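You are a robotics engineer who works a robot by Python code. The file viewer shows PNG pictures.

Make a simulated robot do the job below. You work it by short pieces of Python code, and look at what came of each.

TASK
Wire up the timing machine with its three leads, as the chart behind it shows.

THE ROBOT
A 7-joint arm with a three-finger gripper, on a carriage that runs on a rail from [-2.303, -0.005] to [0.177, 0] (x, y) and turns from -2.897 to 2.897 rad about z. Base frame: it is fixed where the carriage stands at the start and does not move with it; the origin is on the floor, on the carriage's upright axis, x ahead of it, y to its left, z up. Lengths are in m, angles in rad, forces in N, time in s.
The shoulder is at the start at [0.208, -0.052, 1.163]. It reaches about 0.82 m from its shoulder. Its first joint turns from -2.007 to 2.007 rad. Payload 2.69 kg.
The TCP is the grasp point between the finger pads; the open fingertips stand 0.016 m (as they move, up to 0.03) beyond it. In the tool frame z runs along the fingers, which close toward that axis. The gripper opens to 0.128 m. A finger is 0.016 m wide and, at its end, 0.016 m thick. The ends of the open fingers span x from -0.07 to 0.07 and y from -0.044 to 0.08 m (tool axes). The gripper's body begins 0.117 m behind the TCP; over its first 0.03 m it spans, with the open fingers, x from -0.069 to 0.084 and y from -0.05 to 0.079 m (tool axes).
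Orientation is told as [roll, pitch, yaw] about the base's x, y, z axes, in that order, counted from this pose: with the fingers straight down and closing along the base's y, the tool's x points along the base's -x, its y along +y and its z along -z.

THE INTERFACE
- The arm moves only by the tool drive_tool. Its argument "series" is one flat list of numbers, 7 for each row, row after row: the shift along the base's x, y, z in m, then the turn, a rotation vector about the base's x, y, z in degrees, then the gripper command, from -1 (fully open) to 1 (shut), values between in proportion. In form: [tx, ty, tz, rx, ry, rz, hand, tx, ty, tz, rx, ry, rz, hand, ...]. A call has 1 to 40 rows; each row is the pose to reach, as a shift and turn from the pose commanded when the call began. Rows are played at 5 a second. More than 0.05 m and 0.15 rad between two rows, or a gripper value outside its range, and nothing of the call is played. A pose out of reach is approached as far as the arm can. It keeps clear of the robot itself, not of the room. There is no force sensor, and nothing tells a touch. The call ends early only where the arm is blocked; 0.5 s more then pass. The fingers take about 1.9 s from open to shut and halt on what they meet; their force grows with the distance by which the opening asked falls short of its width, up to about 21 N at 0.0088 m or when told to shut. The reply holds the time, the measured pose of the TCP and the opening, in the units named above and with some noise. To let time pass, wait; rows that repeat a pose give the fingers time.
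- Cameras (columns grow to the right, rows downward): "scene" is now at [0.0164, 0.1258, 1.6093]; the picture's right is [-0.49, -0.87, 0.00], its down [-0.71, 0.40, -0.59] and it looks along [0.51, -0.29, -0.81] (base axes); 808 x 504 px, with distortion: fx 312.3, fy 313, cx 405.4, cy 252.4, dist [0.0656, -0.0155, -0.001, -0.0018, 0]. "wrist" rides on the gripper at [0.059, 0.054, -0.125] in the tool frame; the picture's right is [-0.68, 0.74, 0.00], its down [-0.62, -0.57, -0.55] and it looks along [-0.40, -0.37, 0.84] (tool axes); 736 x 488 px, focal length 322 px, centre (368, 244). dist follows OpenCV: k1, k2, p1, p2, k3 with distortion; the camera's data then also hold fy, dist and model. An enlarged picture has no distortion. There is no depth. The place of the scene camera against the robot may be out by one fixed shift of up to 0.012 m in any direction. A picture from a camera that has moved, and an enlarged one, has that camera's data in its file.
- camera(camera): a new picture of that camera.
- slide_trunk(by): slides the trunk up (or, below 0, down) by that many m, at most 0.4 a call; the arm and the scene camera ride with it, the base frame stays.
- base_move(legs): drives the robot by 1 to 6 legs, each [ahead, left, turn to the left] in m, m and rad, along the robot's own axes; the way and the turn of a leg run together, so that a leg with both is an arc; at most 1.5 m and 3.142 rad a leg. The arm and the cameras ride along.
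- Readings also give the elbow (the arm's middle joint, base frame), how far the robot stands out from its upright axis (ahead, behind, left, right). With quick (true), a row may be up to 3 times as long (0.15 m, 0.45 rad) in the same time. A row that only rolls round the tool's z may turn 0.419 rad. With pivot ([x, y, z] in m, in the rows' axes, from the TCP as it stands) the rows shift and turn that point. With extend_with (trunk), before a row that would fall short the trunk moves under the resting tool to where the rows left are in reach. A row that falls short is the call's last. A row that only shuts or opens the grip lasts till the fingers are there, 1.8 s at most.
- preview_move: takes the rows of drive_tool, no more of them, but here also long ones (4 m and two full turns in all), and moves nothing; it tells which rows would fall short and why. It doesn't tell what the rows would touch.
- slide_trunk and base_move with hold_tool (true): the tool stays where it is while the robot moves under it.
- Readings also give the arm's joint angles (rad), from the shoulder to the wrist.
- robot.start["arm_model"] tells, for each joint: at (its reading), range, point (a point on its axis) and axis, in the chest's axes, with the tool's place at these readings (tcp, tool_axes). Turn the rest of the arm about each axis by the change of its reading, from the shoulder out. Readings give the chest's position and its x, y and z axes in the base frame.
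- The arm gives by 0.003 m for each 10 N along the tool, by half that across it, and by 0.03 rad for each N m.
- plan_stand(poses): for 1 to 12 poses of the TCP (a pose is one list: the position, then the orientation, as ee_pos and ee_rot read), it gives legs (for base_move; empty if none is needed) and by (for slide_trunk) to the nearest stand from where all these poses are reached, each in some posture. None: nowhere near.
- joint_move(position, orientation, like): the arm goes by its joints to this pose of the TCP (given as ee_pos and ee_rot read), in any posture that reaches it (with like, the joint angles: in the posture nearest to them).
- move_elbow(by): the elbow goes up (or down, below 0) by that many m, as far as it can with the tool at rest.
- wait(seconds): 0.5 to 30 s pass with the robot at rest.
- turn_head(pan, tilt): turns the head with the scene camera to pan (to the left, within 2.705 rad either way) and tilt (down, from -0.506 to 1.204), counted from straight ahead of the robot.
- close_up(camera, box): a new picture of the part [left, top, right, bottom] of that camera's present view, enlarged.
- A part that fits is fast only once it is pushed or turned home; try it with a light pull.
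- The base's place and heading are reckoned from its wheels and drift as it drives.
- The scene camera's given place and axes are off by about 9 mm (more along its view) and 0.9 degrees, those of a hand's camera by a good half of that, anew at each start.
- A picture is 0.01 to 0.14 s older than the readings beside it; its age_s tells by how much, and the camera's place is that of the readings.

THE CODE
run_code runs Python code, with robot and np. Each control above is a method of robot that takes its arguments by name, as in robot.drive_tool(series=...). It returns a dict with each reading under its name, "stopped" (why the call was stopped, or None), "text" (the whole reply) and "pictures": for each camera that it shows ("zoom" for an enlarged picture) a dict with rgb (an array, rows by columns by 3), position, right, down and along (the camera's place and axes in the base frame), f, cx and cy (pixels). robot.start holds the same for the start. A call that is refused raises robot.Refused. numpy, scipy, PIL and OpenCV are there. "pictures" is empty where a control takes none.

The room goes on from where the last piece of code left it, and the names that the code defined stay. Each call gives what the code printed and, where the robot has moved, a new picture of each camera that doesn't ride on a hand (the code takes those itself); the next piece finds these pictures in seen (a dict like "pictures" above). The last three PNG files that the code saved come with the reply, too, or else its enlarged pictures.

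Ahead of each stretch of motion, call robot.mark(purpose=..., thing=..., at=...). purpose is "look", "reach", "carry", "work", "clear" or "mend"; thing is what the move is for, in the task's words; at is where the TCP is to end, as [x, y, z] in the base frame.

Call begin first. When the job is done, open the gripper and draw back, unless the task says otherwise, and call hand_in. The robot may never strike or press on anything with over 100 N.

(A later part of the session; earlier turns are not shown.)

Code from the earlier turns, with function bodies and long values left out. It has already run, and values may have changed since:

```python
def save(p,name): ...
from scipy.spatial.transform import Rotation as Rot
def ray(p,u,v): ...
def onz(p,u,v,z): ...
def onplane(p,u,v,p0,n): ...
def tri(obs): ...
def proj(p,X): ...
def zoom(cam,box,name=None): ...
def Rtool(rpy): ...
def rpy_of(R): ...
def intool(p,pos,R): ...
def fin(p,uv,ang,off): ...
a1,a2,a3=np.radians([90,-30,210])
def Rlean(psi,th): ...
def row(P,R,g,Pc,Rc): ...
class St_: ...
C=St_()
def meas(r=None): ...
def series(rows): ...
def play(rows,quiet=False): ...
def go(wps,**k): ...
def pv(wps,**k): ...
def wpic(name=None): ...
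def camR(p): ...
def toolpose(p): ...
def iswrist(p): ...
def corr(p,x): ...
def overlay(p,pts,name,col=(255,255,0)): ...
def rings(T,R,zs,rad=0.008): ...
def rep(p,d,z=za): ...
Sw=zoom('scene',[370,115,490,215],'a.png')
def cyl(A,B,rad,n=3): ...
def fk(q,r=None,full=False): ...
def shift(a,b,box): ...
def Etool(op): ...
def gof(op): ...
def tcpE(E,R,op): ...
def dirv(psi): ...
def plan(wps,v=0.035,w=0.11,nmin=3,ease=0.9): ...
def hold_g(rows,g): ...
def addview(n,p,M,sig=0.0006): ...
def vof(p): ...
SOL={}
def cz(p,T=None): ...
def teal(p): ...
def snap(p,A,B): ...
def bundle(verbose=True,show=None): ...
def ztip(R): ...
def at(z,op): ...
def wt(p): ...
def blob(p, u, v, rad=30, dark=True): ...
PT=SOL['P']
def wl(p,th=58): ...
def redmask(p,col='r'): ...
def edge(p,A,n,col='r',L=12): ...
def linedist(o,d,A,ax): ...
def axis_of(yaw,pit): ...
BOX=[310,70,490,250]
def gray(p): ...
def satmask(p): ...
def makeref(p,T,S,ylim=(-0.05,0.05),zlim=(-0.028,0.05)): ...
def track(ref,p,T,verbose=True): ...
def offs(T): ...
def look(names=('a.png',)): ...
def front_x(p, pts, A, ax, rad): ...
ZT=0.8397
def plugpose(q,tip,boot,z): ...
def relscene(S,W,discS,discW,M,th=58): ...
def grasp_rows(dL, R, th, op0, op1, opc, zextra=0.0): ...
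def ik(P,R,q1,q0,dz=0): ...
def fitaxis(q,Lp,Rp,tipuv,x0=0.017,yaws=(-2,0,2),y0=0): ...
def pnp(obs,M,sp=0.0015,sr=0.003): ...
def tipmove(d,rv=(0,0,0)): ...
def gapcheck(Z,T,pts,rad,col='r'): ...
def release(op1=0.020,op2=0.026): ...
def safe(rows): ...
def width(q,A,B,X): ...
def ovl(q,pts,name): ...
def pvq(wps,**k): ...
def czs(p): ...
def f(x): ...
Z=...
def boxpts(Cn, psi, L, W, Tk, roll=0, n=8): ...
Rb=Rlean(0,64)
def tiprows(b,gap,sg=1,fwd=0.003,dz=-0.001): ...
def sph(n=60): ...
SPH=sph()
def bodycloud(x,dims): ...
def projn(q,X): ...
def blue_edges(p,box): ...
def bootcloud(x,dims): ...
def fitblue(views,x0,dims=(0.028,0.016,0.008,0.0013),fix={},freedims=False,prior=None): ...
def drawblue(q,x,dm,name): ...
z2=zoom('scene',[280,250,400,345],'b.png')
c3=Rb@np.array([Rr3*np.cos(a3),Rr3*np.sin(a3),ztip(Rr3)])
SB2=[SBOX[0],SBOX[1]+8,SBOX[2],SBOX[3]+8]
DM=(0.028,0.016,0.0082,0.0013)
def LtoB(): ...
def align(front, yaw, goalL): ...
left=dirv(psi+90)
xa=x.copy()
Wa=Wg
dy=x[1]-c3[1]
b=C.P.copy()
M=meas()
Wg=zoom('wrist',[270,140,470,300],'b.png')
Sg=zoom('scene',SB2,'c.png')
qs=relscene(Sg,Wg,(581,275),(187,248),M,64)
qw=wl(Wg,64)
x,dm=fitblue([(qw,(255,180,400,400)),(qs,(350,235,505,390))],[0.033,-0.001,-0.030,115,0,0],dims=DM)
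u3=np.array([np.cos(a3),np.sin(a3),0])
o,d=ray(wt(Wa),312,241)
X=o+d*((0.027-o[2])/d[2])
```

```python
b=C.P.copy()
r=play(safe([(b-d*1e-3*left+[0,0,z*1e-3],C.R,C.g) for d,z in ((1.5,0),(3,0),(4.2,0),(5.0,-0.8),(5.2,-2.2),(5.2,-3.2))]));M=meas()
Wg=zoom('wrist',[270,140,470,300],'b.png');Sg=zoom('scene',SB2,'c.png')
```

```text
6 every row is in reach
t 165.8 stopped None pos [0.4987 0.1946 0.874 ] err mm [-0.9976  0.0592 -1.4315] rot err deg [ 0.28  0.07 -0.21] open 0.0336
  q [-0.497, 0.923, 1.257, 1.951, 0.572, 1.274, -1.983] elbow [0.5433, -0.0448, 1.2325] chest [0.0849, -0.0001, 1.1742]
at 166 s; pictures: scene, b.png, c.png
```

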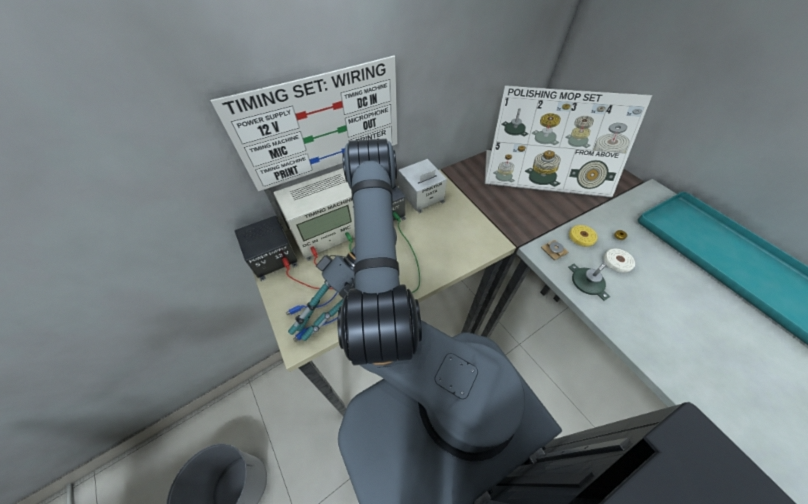

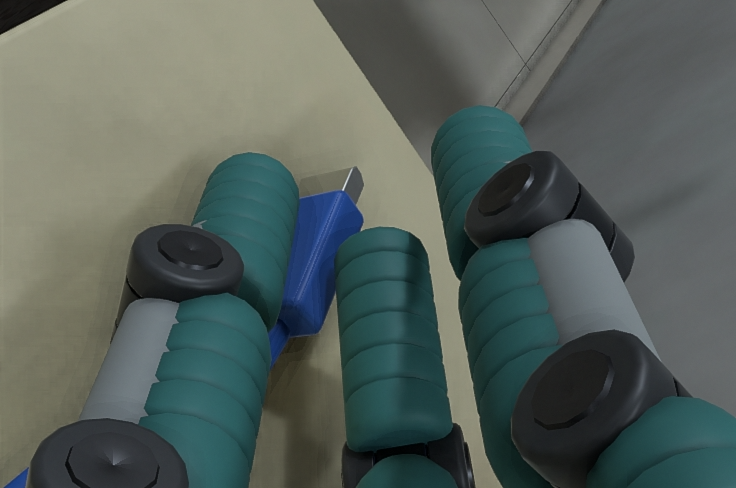

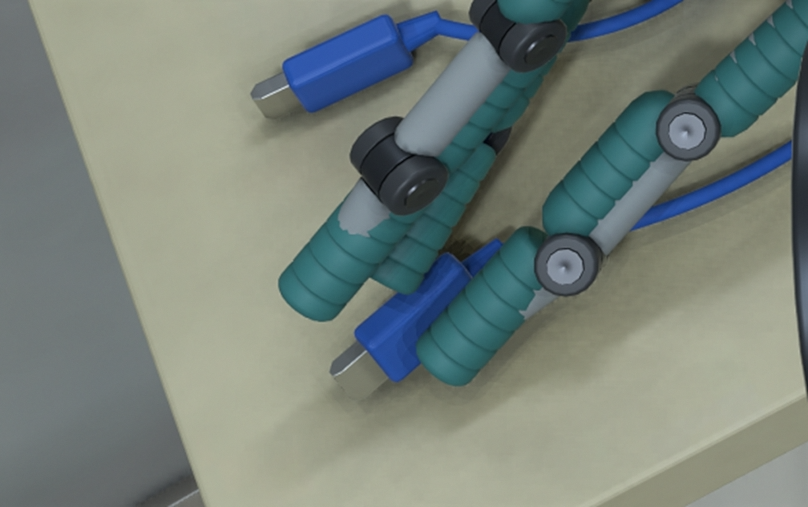

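```python
b=C.P.copy()
r=play(safe([(b-d*1e-3*left+[0,0,z*1e-3],C.R,C.g) for d,z in ((1.5,0),(3.2,0),(5,0),(6.5,0),(7.2,0))]));M=meas()
Wg=zoom('wrist',[270,140,470,300],'b.png');Sg=zoom('scene',SB2,'c.png')
```

```text
5 every row is in reach
t 167.3 stopped None pos [0.5057 0.1949 0.8745] err mm [-0.9763 -1.4122 -0.9315] rot err deg [ 0.07  0.19 -0.26] open 0.032
  q [-0.494, 0.904, 1.253, 1.925, 0.571, 1.292, -1.963] elbow [0.5479, -0.041, 1.2304] chest [0.0851, -0.0002, 1.1742]
at 167 s; pictures: scene, b.png, c.png
```

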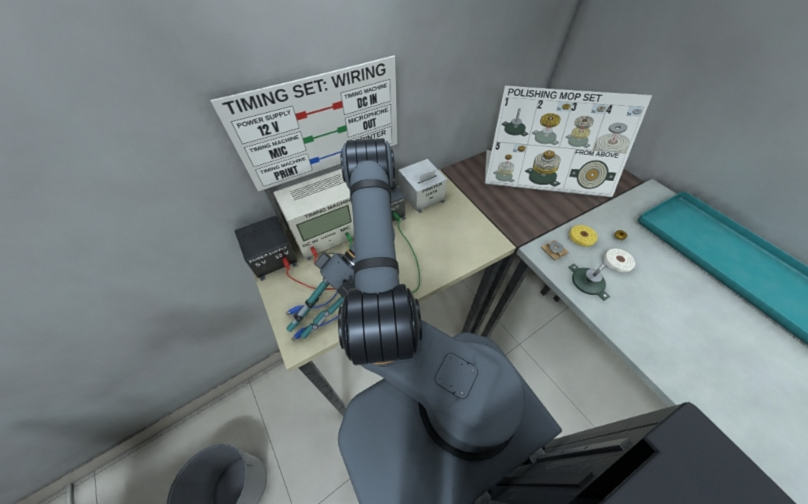

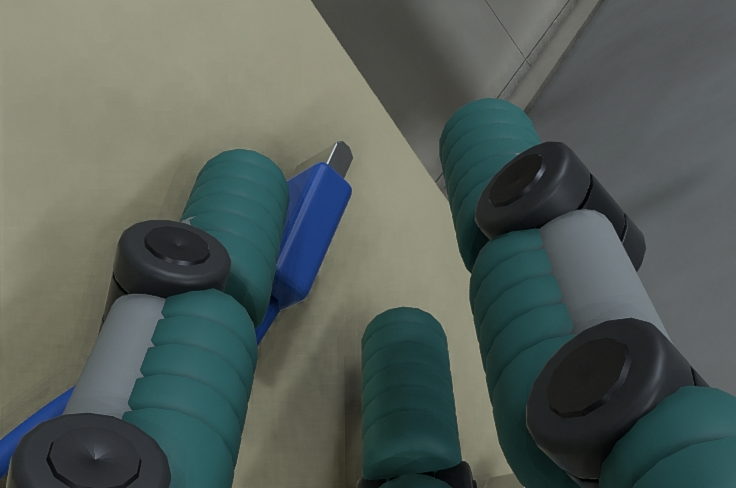

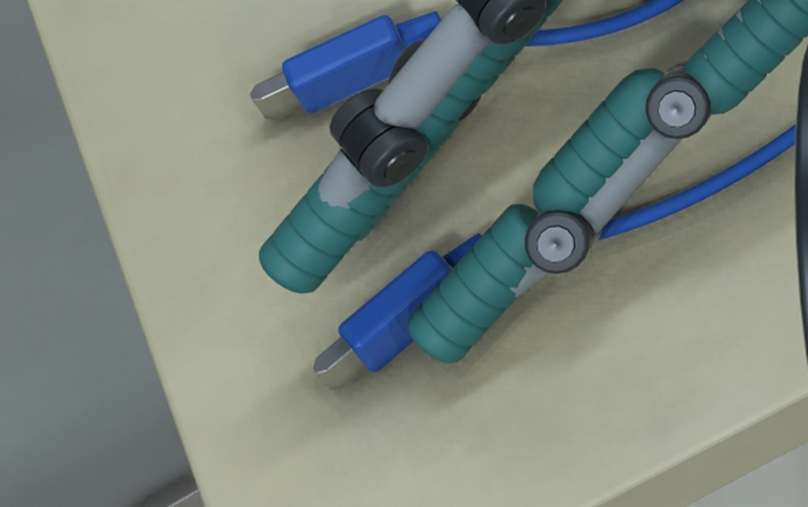

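```python
qs=relscene(Sg,Wg,(556,243),(178,245),M,64);qw=wl(Wg,64)
x,dm=fitblue([(qw,(262,150,400,335)),(qs,(333,228,485,380))],[0.036,0.009,-0.026,90,0,0],dims=DM)
drawblue(qw,x,dm,'a.png');print('table',ZT-M[0][2])
def circ(T,r_,z): return [T[0]+T[1]@np.array([r_*np.cos(b),r_*np.sin(b),z]) for b in np.linspace(0,2*np.pi,48,endpoint=False)]
T1_=SOL['T']['V1'];ovl(cz(Sw),circ(T1_,0.05,-0.117)+circ(T1_,0.05,-0.18)+circ(T1_,0.05,-0.28),'b.png')
Sn=zoom('scene',[290,235,420,345]);ovl(czs(Sn),circ(M,0.05,-0.117)+circ(M,0.05,-0.18),'c.png')
```

```text
scene shift mm [ 0.41    0.5765 -0.3248]
front mm [ 35.    8.4 -27. ] roll,pitch(down),yaw [90.3  3.3  1.6] dims [28.  16.   8.2  1.3] med 0.65
table -0.03480000000000005
at 167 s; pictures: a.png, b.png, c.png
```

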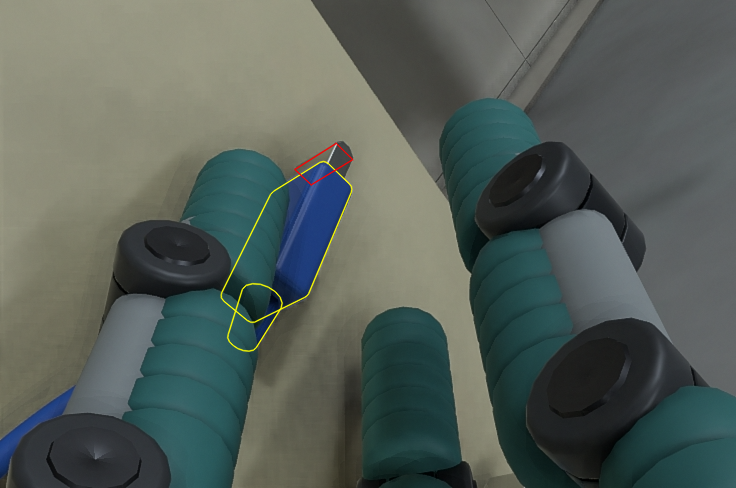

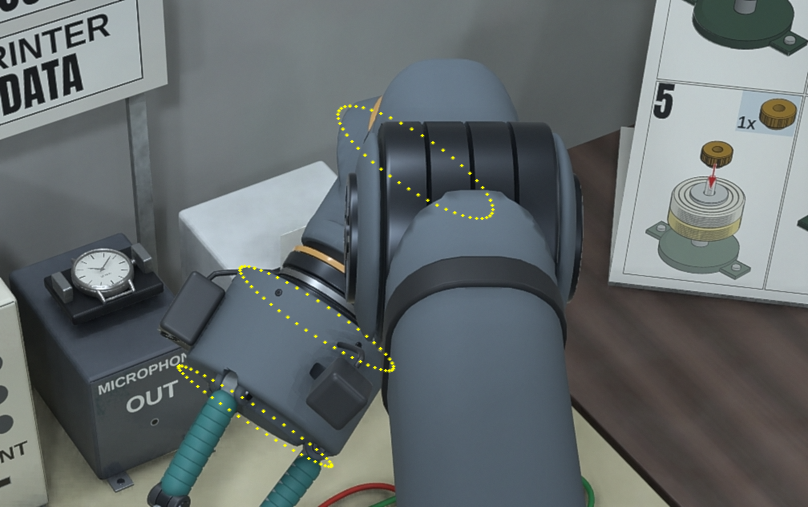

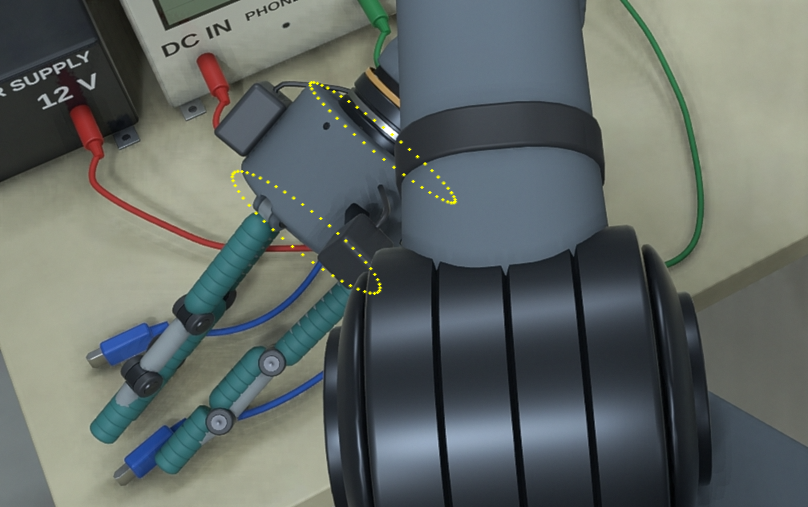

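```python
qa=intool(cz(Sw),*T1_);qb=intool(czs(Sn),*M);qc=intool(czs(z2),np.array([0.4941,0.1849,0.8836]),Rlean(88.2,64))
for a_,b_,c_ in (((199,271),(262,82),(423,48)),((161,325),(216,133),(352,93)),((187,346),(243,155),(376,131)),((224,293),(286,105),(445,80))):
    print(tri([(qa,*a_),(qb,*b_),(qc,*c_)]))
def Rins(roll,pitch,th=58,yaw=0): return Rot.from_euler('xyz',[roll,pitch,yaw],degrees=True).as_matrix()@Rlean(0,th)
tipT=Rlean(0,58).T@np.array([0.044,0,-0.02])
for n in ('PRINT','DATA'):
  R_=Rins(86,9);P_=PT[n]-R_@tipT
  print(n,P_,'palm',P_+R_@[0,0,-0.12],'wrist',P_+R_@[0,0,-0.28])
  for q1 in (-0.8,-0.4,0,0.4):
    q,e=ik(P_,R_,q1,[0,1.3,1.3,1.9,1.2,1.4,-0.5]);print(q.round(2),round(e,4),fk(q,full=True)[3:6].round(3).tolist())
```

```text
(array([-0.0572,  0.0367, -0.1653]), [0.0006, 0.002, 0.0014])
(array([-0.0557,  0.0426, -0.1293]), [0.0005, 0.0008, 0.0007])
(array([-0.0407,  0.0315, -0.128 ]), [0.0004, 0.0006, 0.001])
(array([-0.0441,  0.0251, -0.1635]), [0.0009, 0.0021, 0.0014])
PRINT [ 0.6686 -0.0846  0.8837] palm [ 0.5688 -0.148   0.904 ] wrist [ 0.4357 -0.2326  0.9311]
[-0.8   1.89  1.56  1.29  0.92  1.72 -0.2 ] 0.0 [[0.388, -0.142, 1.144], [0.414, -0.191, 1.083], [0.436, -0.233, 0.931]]
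[-0.4   1.51  1.49  1.64  0.95  1.68 -0.47] 0.0 [[0.418, -0.198, 1.164], [0.435, -0.23, 1.09], [0.436, -0.233, 0.931]]
[ 0.    1.05  1.48  1.9   1.06  1.67 -0.72] 0.0 [[0.446, -0.251, 1.166], [0.454, -0.265, 1.085], [0.436, -0.233, 0.931]]
[ 0.4   0.46  1.51  2.06  1.22  1.78 -0.95] 0.0 [[0.477, -0.281, 1.158], [0.478, -0.282, 1.076], [0.436, -0.233, 0.931]]
DATA [ 0.6693 -0.3335  0.8833] palm [ 0.5695 -0.3969  0.9036] wrist [ 0.4364 -0.4815  0.9307]
[-0.8   2.08  1.82  0.27  0.76  1.79  0.47] 0.1041 [[0.332, -0.146, 1.069], [0.355, -0.225, 1.062], [0.394, -0.356, 0.983]]
[-0.4   1.72  1.86  0.27  0.65  1.95  0.36] 0.0642 [[0.357, -0.196, 1.06], [0.377, -0.275, 1.05], [0.411, -0.406, 0.967]]
[0.   1.3  1.9  0.27 0.58 2.05 0.26] 0.0227 [[0.371, -0.251, 1.048], [0.392, -0.33, 1.034], [0.427, -0.456, 0.945]]
[0.4  0.83 1.72 0.8  0.67 1.91 0.02] 0.0 [[0.382, -0.325, 1.098], [0.406, -0.393, 1.059], [0.436, -0.481, 0.931]]
at 167 s; pictures: none, as the robot has not moved
```

```python
GOAL=np.array([0.0368,0,-0.0174]);OPC=0.010
Pf,R_=align(np.array([x[0],x[1],-0.0267]),x[5],GOAL)
robot.mark(purpose='reach',thing='blue lead, first plug',at=[float(v) for v in Pf])
def atop(op,up,lat=0): return (Pf+R_@(Etool(OPC)-Etool(op))+[0,0,up]-lat*left,R_,gof(op))
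rows=[atop(0.032,0.0034,0.005),atop(0.027,0.0028,0.001),atop(0.022,0.0016),atop(0.0175,0.0006),atop(0.014,0.0001),(Pf,R_,gof(0.008)),(Pf,R_,1.0)]
print(C.P,[q_[0] for q_ in rows])
r=play(safe(rows));Mh=meas()
Wh=zoom('wrist',[290,150,450,280],'a.png');Sh=zoom('scene',SB2,'b.png')
```

```text
[0.5067 0.1963 0.8754] [array([0.5047, 0.1944, 0.8754]), array([0.5009, 0.1932, 0.8736]), array([0.5   , 0.1928, 0.871 ]), array([0.5   , 0.1927, 0.8688]), array([0.5   , 0.1927, 0.8674]), array([0.5   , 0.1927, 0.8661]), array([0.5   , 0.1927, 0.8661])]
7 every row is in reach
t 173.7 stopped None pos [0.4987 0.1919 0.866 ] err mm [-1.3002 -0.845  -0.1315] rot err deg [ 0.27 -0.1  -0.17] open 0.0112
  q [-0.483, 0.899, 1.283, 1.911, 0.548, 1.279, -1.977] elbow [0.5448, -0.0442, 1.224] chest [0.0849, -0.0003, 1.1742]
at 174 s; pictures: scene, a.png, b.png
```

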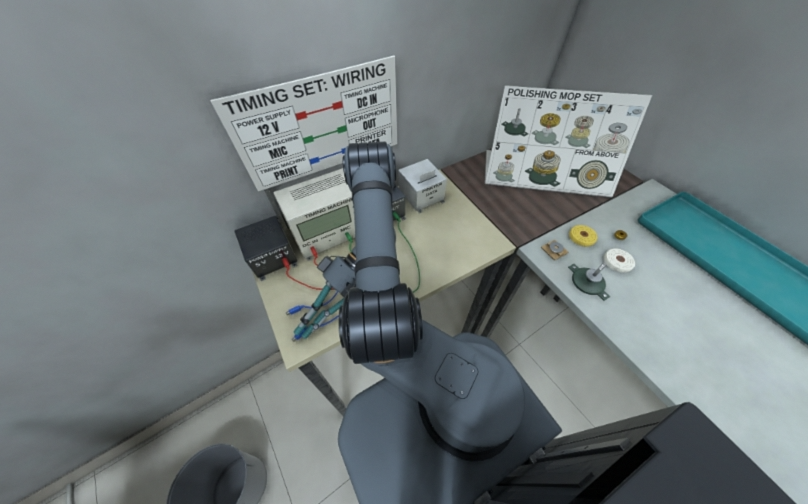

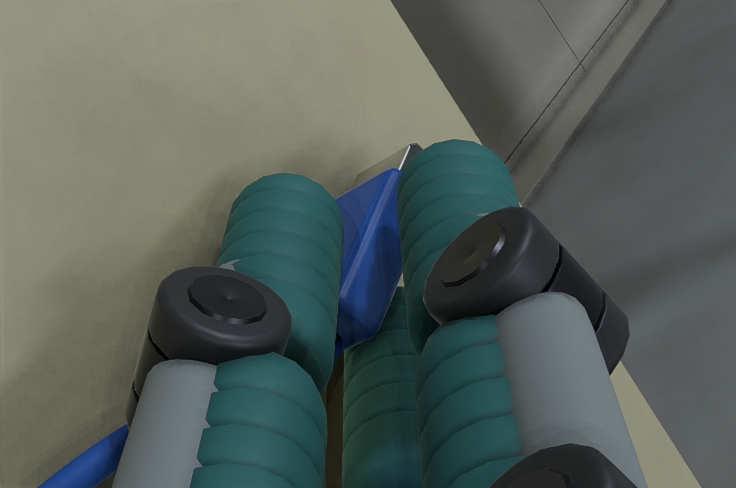

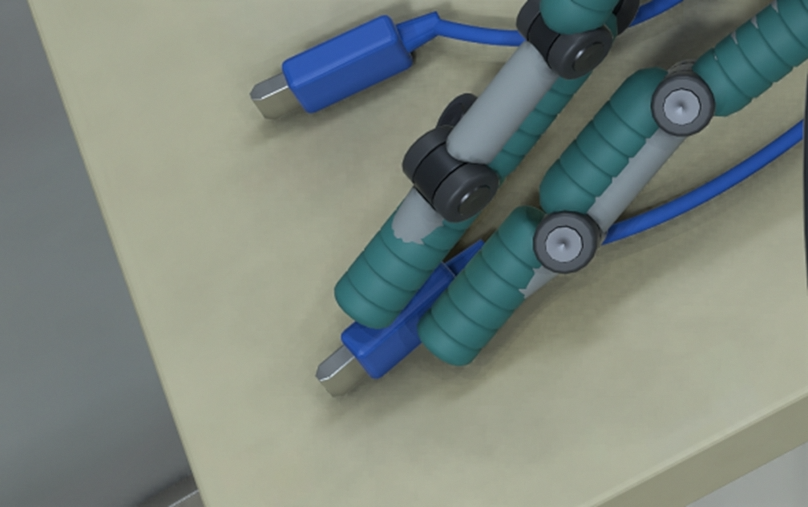

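```python
qs=relscene(Sh,Wh,(565,243),(226,295),Mh,64);qw=wl(Wh,64)
xh,dm=fitblue([(qw,(325,150,410,360)),(qs,(335,235,485,385))],[0.0368,0,-0.0174,90,0,0],dims=DM)
drawblue(qw,xh,dm,'a.png');drawblue(qs,xh,dm,'b.png')
def handcloud(op=0.011):
    R_=op/2+0.008;b=np.linspace(0,2*np.pi,36,endpoint=False);d={}
    ring=lambda r_,z:np.c_[r_*np.cos(b),r_*np.sin(b),np.full(36,z)]
    d['palm']=np.r_[ring(0.05,-0.118),ring(0.05,-0.19)]
    d['box']=np.array([[0.07*np.cos(a),0.07*np.sin(a),z] for a in np.radians([144,157,170]) for z in(-0.127,-0.167)])
    d['cam']=np.array([0.059,0.054,-0.135])+0.03*SPH
    d['wrist']=np.array([0,0,-0.28])+0.072*SPH
    f=[]
    for a in (a1,a2,a3):
        u=np.array([np.cos(a),np.sin(a),0])
        f+=[u*R_+ring(0.008,ztip(R_)),u*(R_+0.007)+[0,0,ztip(R_)-0.04]+0.013*SPH,u*(R_+0.008)+[0,0,ztip(R_)-0.082]+0.014*SPH]
    d['fing']=np.concatenate(f);return d
def clear(rows,op=0.011):
    d=handcloud(op);out={}
    for k,X in d.items():
        W_=np.array([P+X@R.T for P,R,g in rows]);low=W_[...,2].min(1)-ZT
        out[k]=(round(low.min()*1e3,1),round(low[-1]*1e3,1),round((0.7115-W_[...,0].max())*1e3,1))
    print('min over table, last, to panels (mm):',out)
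Rp=Rot.from_euler('xyz',xh[3:],degrees=True).as_matrix()   # plug axes in the level frame
RpT=Rb.T@Rp;frontT=Rb.T@xh[:3];tipT=frontT+RpT@[0.008,0,0]
def Rfor(roll,pitch,yaw): return Rot.from_euler('xyz',[roll,pitch,yaw],degrees=True).as_matrix()@RpT.T
def pose(tip,roll,pitch,yaw): R=Rfor(roll,pitch,yaw);return np.array(tip)-R@tipT,R
tip0=C.P+C.R@tipT;print(tip0)
S=PT['PRINT']
wps=[(C.P+[0,0,0.02],C.R,1.0,0.012),(*pose([0.535,0.14,0.905],108,4,78),1.0),(*pose([0.60,0.0,0.91],145,11,36),1.0),(*pose(S+[-0.022,0,0.018],180,15,0),1.0,0.025)]
rows=plan(wps,w=0.12);print(len(rows),robot.preview_move(series=series(rows))['text']);clear(rows)
clear([(*pose(S+[0.004,0,-0.001],180,15,0),1)]);clear([(*pose(S+[0.004,0,-0.001],178,14,0),1)])
```

```text
scene shift mm [ 1.4764 -0.4709  0.0984]
front mm [ 37.9   0.  -19.3] roll,pitch(down),yaw [90.5  1.6  1. ] dims [28.  16.   8.2  1.3] med 0.39
[0.4873 0.2369 0.8466]
26 every row is in reach
min over table, last, to panels (mm): {'palm': (np.float64(39.5), np.float64(48.3), np.float64(116.4)), 'box': (np.float64(31.3), np.float64(31.3), np.float64(105.6)), 'cam': (np.float64(111.5), np.float64(122.4), np.float64(117.4)), 'wrist': (np.float64(67.1), np.float64(67.1), np.float64(71.2)), 'fing': (np.float64(7.6), np.float64(41.1), np.float64(33.4))}
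min over table, last, to panels (mm): {'palm': (np.float64(29.3), np.float64(29.3), np.float64(119.4)), 'box': (np.float64(12.3), np.float64(12.3), np.float64(150.6)), 'cam': (np.float64(103.4), np.float64(103.4), np.float64(91.4)), 'wrist': (np.float64(48.1), np.float64(48.1), np.float64(215.1)), 'fing': (np.float64(22.1), np.float64(22.1), np.float64(7.4))}
min over table, last, to panels (mm): {'palm': (np.float64(29.0), np.float64(29.0), np.float64(119.5)), 'box': (np.float64(12.1), np.float64(12.1), np.float64(149.4)), 'cam': (np.float64(105.2), np.float64(105.2), np.float64(92.1)), 'wrist': (np.float64(47.3), np.float64(47.3), np.float64(215.5)), 'fing': (np.float64(21.4), np.float64(21.4), np.float64(7.3))}
at 176 s; pictures: scene, a.png, b.png
```

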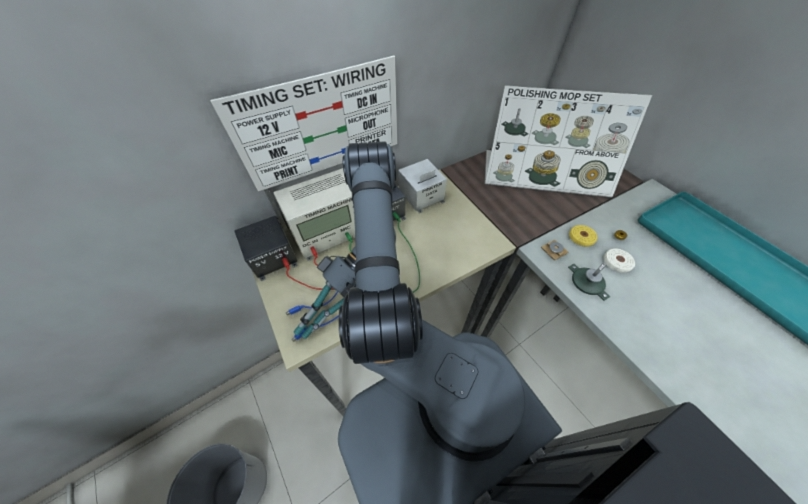

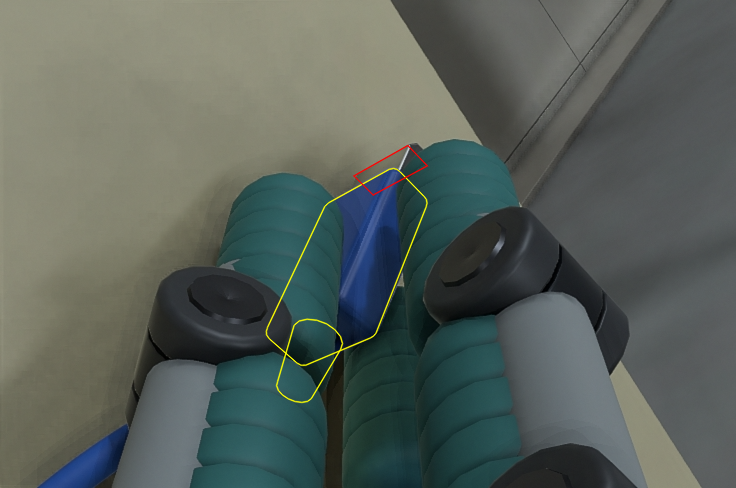

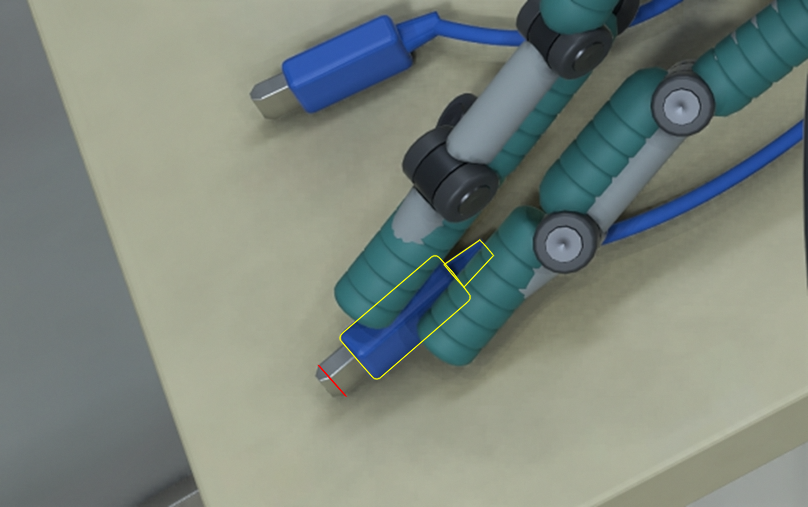

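```python
wps[-1]=(*pose(S+[-0.020,0,0.010],179,12.5,0),1.0,0.025)
rows=safe(plan(wps,w=0.12));clear(rows)
robot.mark(purpose='carry',thing='blue lead, first plug to PRINT',at=[float(v) for v in wps[-1][0]])
r=play(rows);M=meas()
W=wpic('a.png');Wn=zoom('wrist',[290,150,450,280],'b.png');Sn=zoom('scene',[300,180,500,320],'c.png')
```

```text
26 every row is in reach
min over table, last, to panels (mm): {'palm': (np.float64(34.6), np.float64(34.6), np.float64(116.4)), 'box': (np.float64(17.3), np.float64(17.3), np.float64(105.6)), 'cam': (np.float64(110.7), np.float64(110.7), np.float64(119.3)), 'wrist': (np.float64(48.1), np.float64(48.1), np.float64(71.2)), 'fing': (np.float64(7.5), np.float64(30.4), np.float64(31.6))}
t 184.2 stopped None pos [ 0.6452 -0.0836  0.8943] err mm [-1.5764 -0.7865 -2.2698] rot err deg [-0.04  0.16 -0.06] open 0.0112
  q [-0.056, 1.194, 1.412, 2.136, 1.175, 1.627, -0.827] elbow [0.4245, -0.2523, 1.185] chest [0.085, -0.0002, 1.1742]
at 185 s; pictures: scene, a.png, b.png, c.png
```

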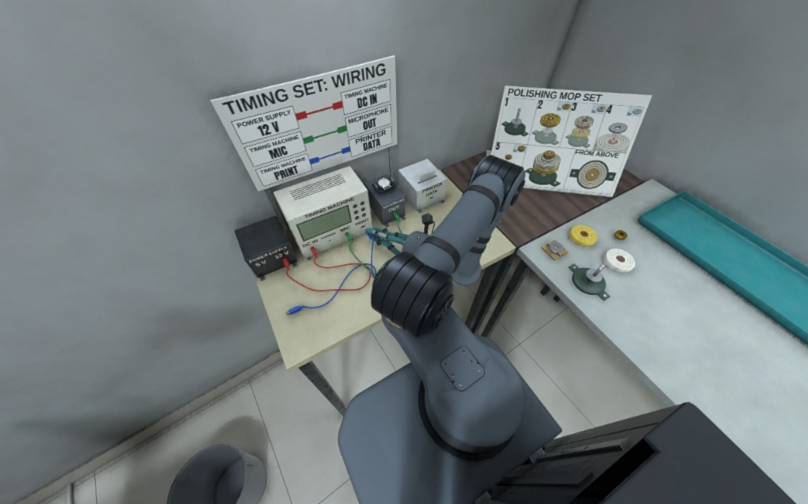

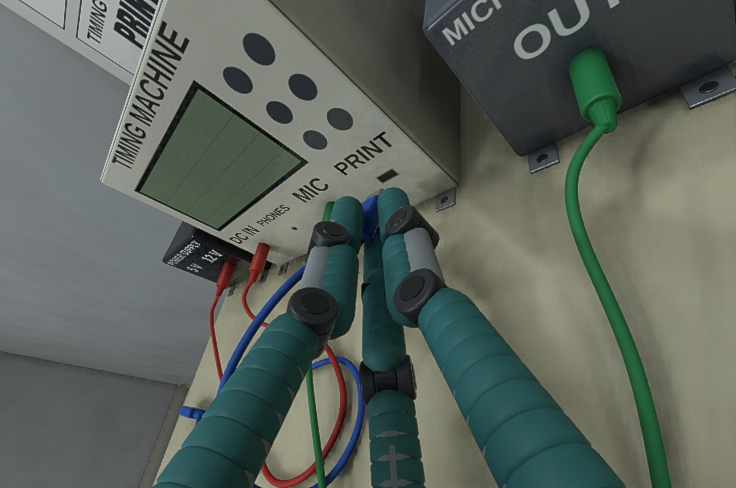

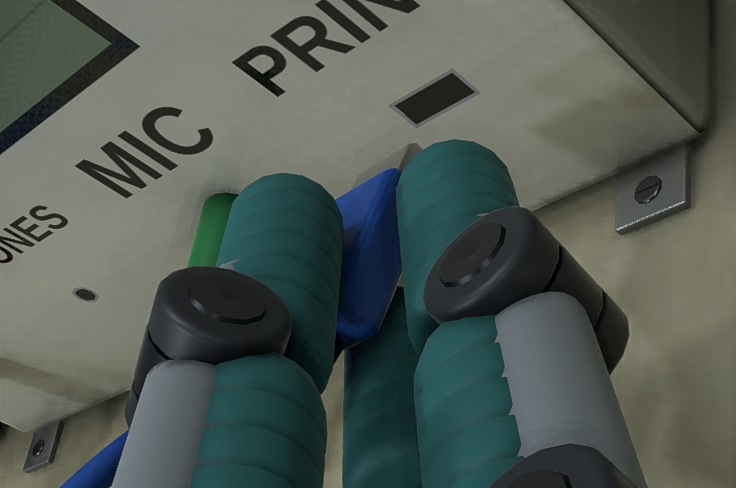

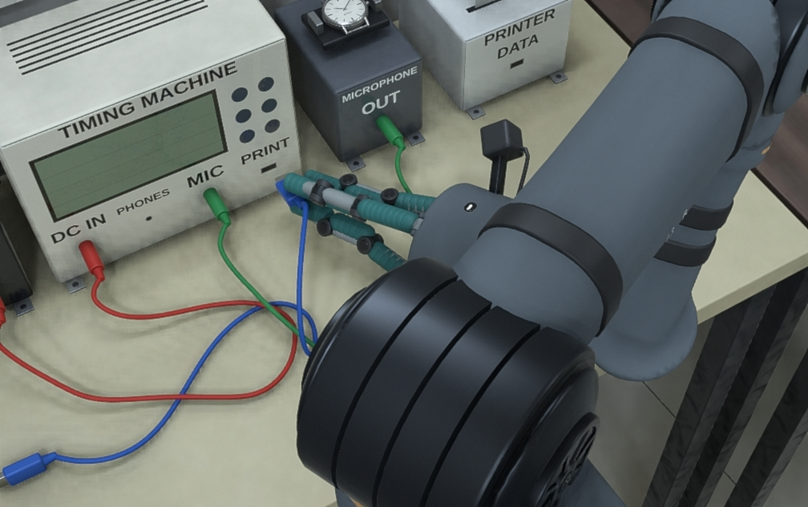

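```python
Wr=zoom('wrist',BOX,'a.png');SB3=[345,212,395,252];Sn=zoom('scene',SB3,'b.png')
bo=blob(Wn,434,98,60);print(bo)
T=pnp([('PRINT',Wn,*bo[:2]),('PH',Wn,86,294.5),('tmR',Wn,648,189),('tmL',Wn,38,446),('micL',W,542,158),('micR',W,709,87.5)],M)
S=onplane(cz(Wn,T),*bo[:2],PT['PRINT'],[1,0,0]);print(S)
ref=makeref(Wr,T,S,ylim=(-0.03,0.08),zlim=(-0.02,0.06));print(len(ref['X']),offs(T))
```

```text
(np.float64(434.3), np.float64(98.2), 1926)
pnp dev [ 1.1974 -0.6753 -0.0354] [-0.1    -0.014  -0.0228] res [-2.5 -0.1 -0.7 -0.7  0.1 -2.3  2.7  1.1  2.8  0.9 -0.3  0. ]
[ 0.7119 -0.0649  0.8752]
36 [ 0.0204  0.0013 -0.0078]
at 187 s; pictures: a.png, b.png
```

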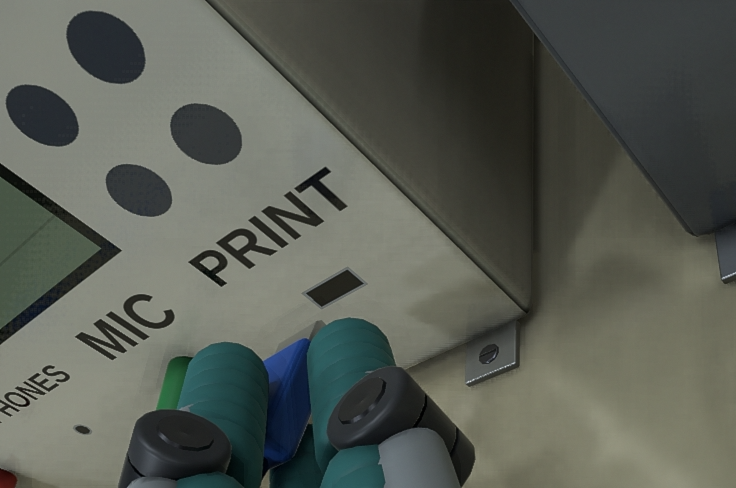

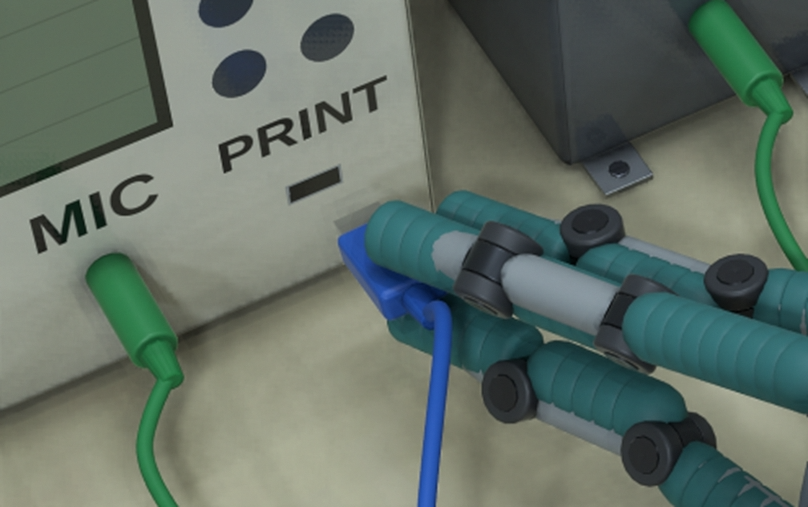

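```python
def scene_at(Sp,uv,X):
    q=czs(Sp);o,d=ray(q,*uv);w=X-o;sh=w-d*(w@d);print('scene shift',sh*1e3);q['position']=q['position']+sh;return q
bs=blob(Sn,314,184,40);print(bs)
qs2=intool(scene_at(Sn,bs[:2],S),T[0],T[1]@Rb.T)
def pr(x): return np.array([x[1]/0.0002,(x[3]-90)/0.5,(x[5]-0)/1.0])*3
xh2,dm=fitblue([(wl(Wn,64),(325,150,410,360)),(qs,(335,235,485,385)),(qs2,(325,215,420,330))],xh,dims=DM,prior=pr)
drawblue(wl(Wn,64),xh2,dm,'a.png');drawblue(qs2,xh2,dm,'b.png')
```

```text
(np.float64(314.0), np.float64(184.2), 885)
scene shift [ 0.8424 -0.3312  0.7888]
front mm [ 37.7   0.2 -18.5] roll,pitch(down),yaw [90.   0.7  1. ] dims [28.  16.   8.2  1.3] med 0.98
at 187 s; pictures: a.png, b.png
```

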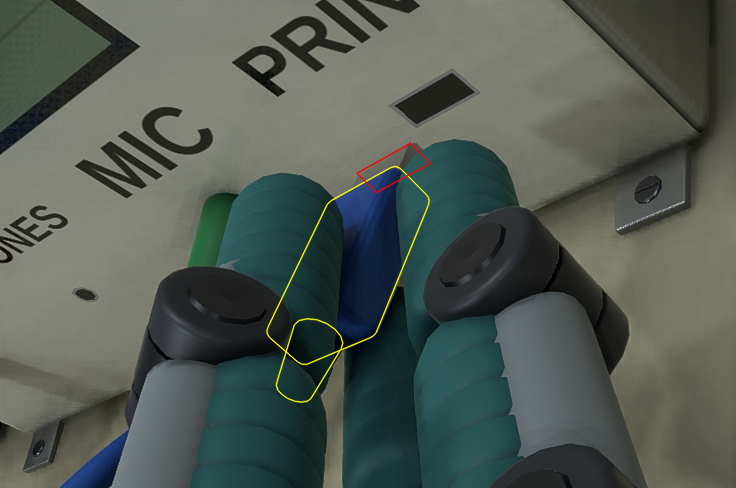

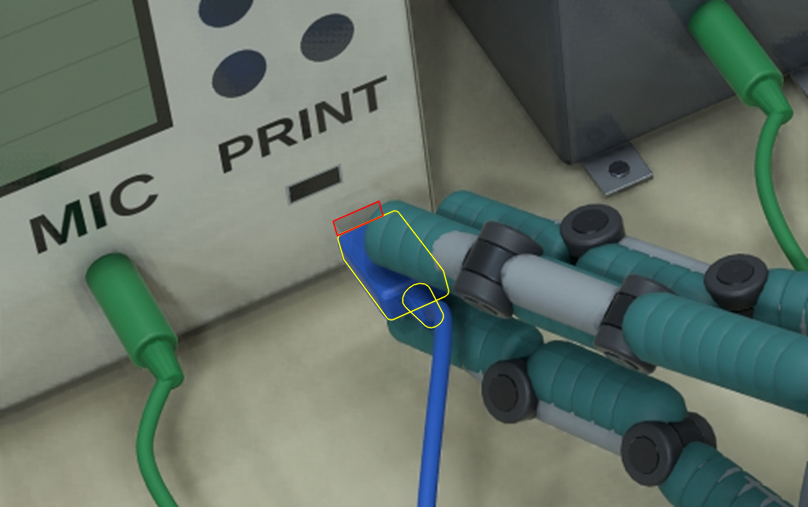

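```python
xh=(xh+xh2)/2
def sethand(xh):
    global RpT,frontT,tipT
    RpT=Rb.T@Rot.from_euler('xyz',xh[3:],degrees=True).as_matrix();frontT=Rb.T@xh[:3];tipT=frontT+RpT@[0.008,0,0]
sethand(xh)
def plugang(T): return Rot.from_matrix(T[1]@RpT).as_euler('xyz',degrees=True).round(1)
print(offs(T),plugang(T))
P_,R_=tipmove(offs(T)+[-0.003,0,0.0006],(0,0,-plugang(T)[2]))
rows=safe(plan([(P_,R_,1.0)],v=0.005));clear(rows);r=play(rows)
def lookb(box=SB3):
    global T,Z,Zs
    T,Z=look();print('plug angles',plugang(T));Zs=zoom('scene',box,'b.png');clear([(T[0],T[1],1)])
lookb()
```

```text
[ 0.0205  0.0017 -0.0079] [178.5  12.6  -0.6]
6 every row is in reach
min over table, last, to panels (mm): {'palm': (np.float64(27.3), np.float64(27.3), np.float64(127.0)), 'box': (np.float64(10.0), np.float64(10.0), np.float64(154.8)), 'cam': (np.float64(103.4), np.float64(103.4), np.float64(100.6)), 'wrist': (np.float64(40.8), np.float64(40.8), np.float64(223.6)), 'fing': (np.float64(23.1), np.float64(23.1), np.float64(13.9))}
t 191.0 stopped None pos [ 0.6651 -0.0821  0.8874] err mm [ 0.6844 -0.553  -1.8753] rot err deg [0.   0.17 0.02] open 0.0112
  q [-0.072, 1.138, 1.428, 2.066, 1.208, 1.649, -0.778] elbow [0.4429, -0.2414, 1.1805] chest [0.0851, -0.0002, 1.1742]
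track n 32 rms px 0.032757392029310495 dev from reading [ 0.2003 -0.3695 -0.3284] [-0.0249 -0.0262 -0.0665]
hole - tip mm [ 1.7464 -0.5923 -0.7429]
plug angles [178.6  12.6   0.1]
min over table, last, to panels (mm): {'palm': (np.float64(25.4), np.float64(25.4), np.float64(126.1)), 'box': (np.float64(8.1), np.float64(8.1), np.float64(154.1)), 'cam': (np.float64(101.5), np.float64(101.5), np.float64(99.5)), 'wrist': (np.float64(39.3), np.float64(39.3), np.float64(222.6)), 'fing': (np.float64(21.0), np.float64(21.0), np.float64(13.0))}
at 192 s; pictures: scene, a.png, b.png
```

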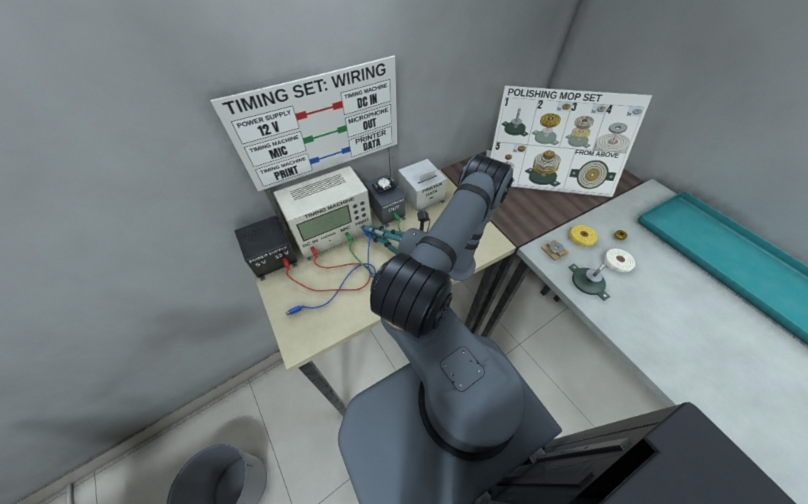

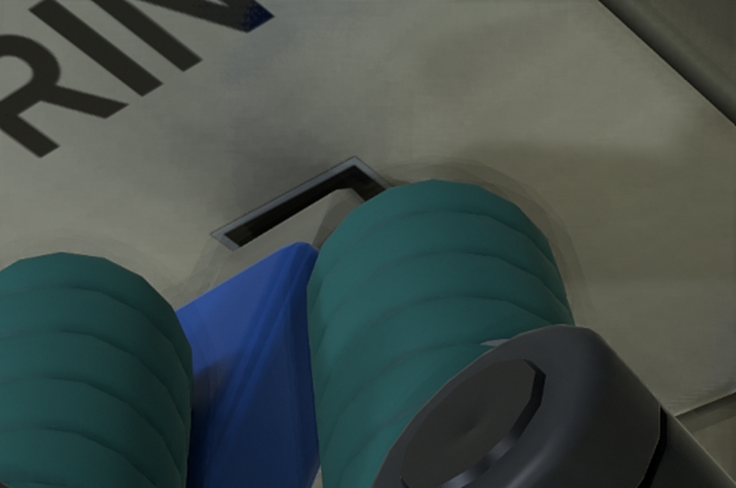

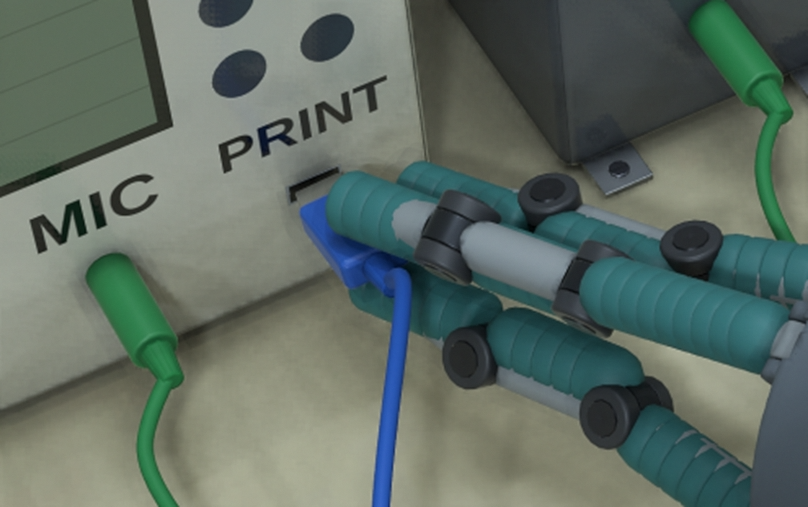

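```python
robot.mark(purpose='work',thing='start blue plug in PRINT',at=[0.671,-0.0825,0.8855])
rows=[(*tipmove(np.array(d)*1e-3,(0.5*k,-0.7*k,0)),1.0) for d,k in (((0.5,-0.5,-0.3),0.5),((1.8,-0.5,-0.5),1),((3.8,-0.5,-0.85),1),((5.8,-0.5,-1.2),1),((6.8,-0.5,-1.3),1))]
r=play(safe(rows));lookb()
```

```text
5 every row is in reach
t 193.5 stopped None pos [ 0.6687 -0.0821  0.885 ] err mm [-2.3856  0.0399 -2.2674] rot err deg [-0.09  0.05  0.1 ] open 0.0112
  q [-0.068, 1.127, 1.445, 2.037, 1.197, 1.667, -0.771] elbow [0.4452, -0.2419, 1.1755] chest [0.0845, -0.0002, 1.1742]
track n 32 rms px 0.016305447692218422 dev from reading [-0.4029 -1.0399  0.8991] [-0.0168  0.0321  0.0089]
hole - tip mm [-1.3444 -0.12   -0.2995]
plug angles [179.   11.8   0.3]
min over table, last, to panels (mm): {'palm': (np.float64(22.3), np.float64(22.3), np.float64(123.5)), 'box': (np.float64(4.8), np.float64(4.8), np.float64(150.4)), 'cam': (np.float64(98.4), np.float64(98.4), np.float64(97.4)), 'wrist': (np.float64(33.8), np.float64(33.8), np.float64(220.3)), 'fing': (np.float64(19.5), np.float64(19.5), np.float64(10.0))}
at 194 s; pictures: scene, a.png, b.png
```

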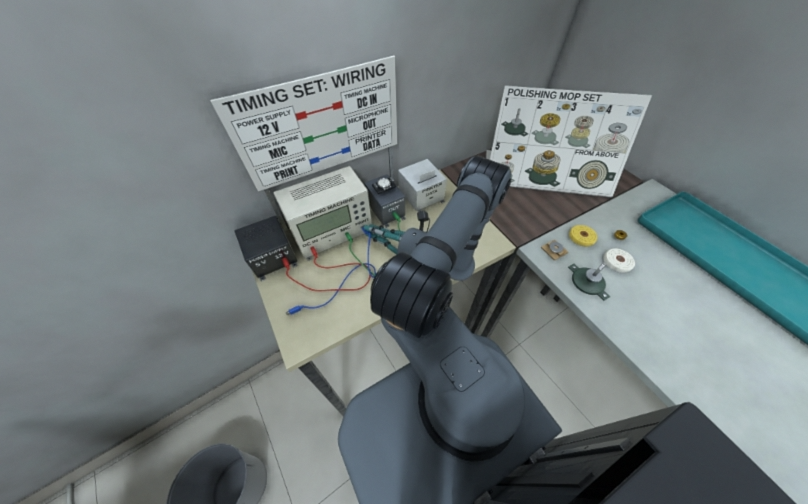

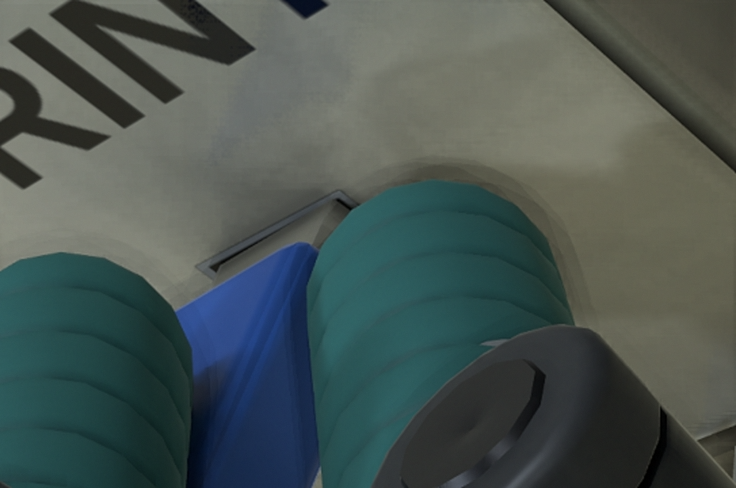

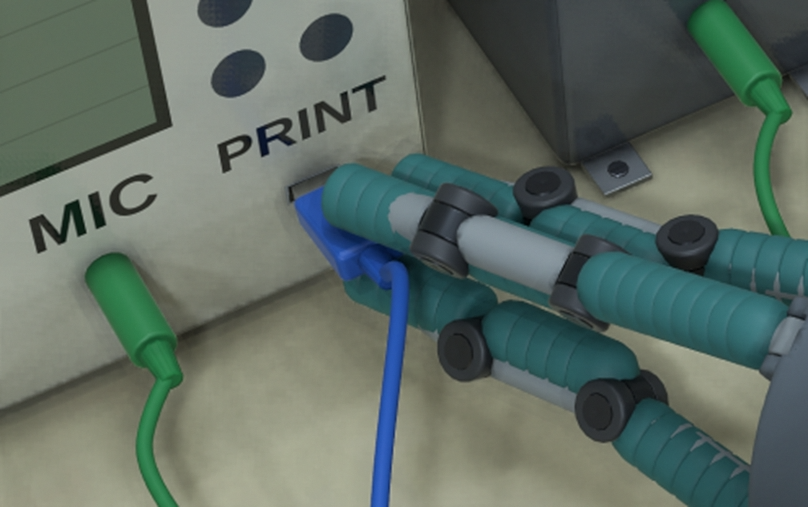

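```python
rows=[(*tipmove(np.array(d)*1e-3),1.0) for d in ((1.2,0,-0.5),(3,0,-0.8),(4.2,0,-0.9))]
r=play(safe(rows));lookb()
```

```text
3 every row is in reach
t 197.1 stopped None pos [ 0.669  -0.0824  0.8849] err mm [-6.2856 -0.2601 -1.4674] rot err deg [0.04 0.   0.6 ] open 0.0112
  q [-0.065, 1.119, 1.447, 2.026, 1.194, 1.667, -0.761] elbow [0.4459, -0.2379, 1.1742] chest [0.0839, -0.0004, 1.1747]
track n 32 rms px 0.023432601017532306 dev from reading [-0.2144 -0.9073  0.9023] [-0.0863  0.0197 -0.0924]
hole - tip mm [-1.714  -0.2772 -0.2675]
plug angles [179.1  11.8   0.7]
min over table, last, to panels (mm): {'palm': (np.float64(22.0), np.float64(22.0), np.float64(122.4)), 'box': (np.float64(4.5), np.float64(4.5), np.float64(149.3)), 'cam': (np.float64(98.1), np.float64(98.1), np.float64(96.3)), 'wrist': (np.float64(33.4), np.float64(33.4), np.float64(219.0)), 'fing': (np.float64(19.4), np.float64(19.4), np.float64(9.4))}
at 198 s; pictures: scene, a.png, b.png
```

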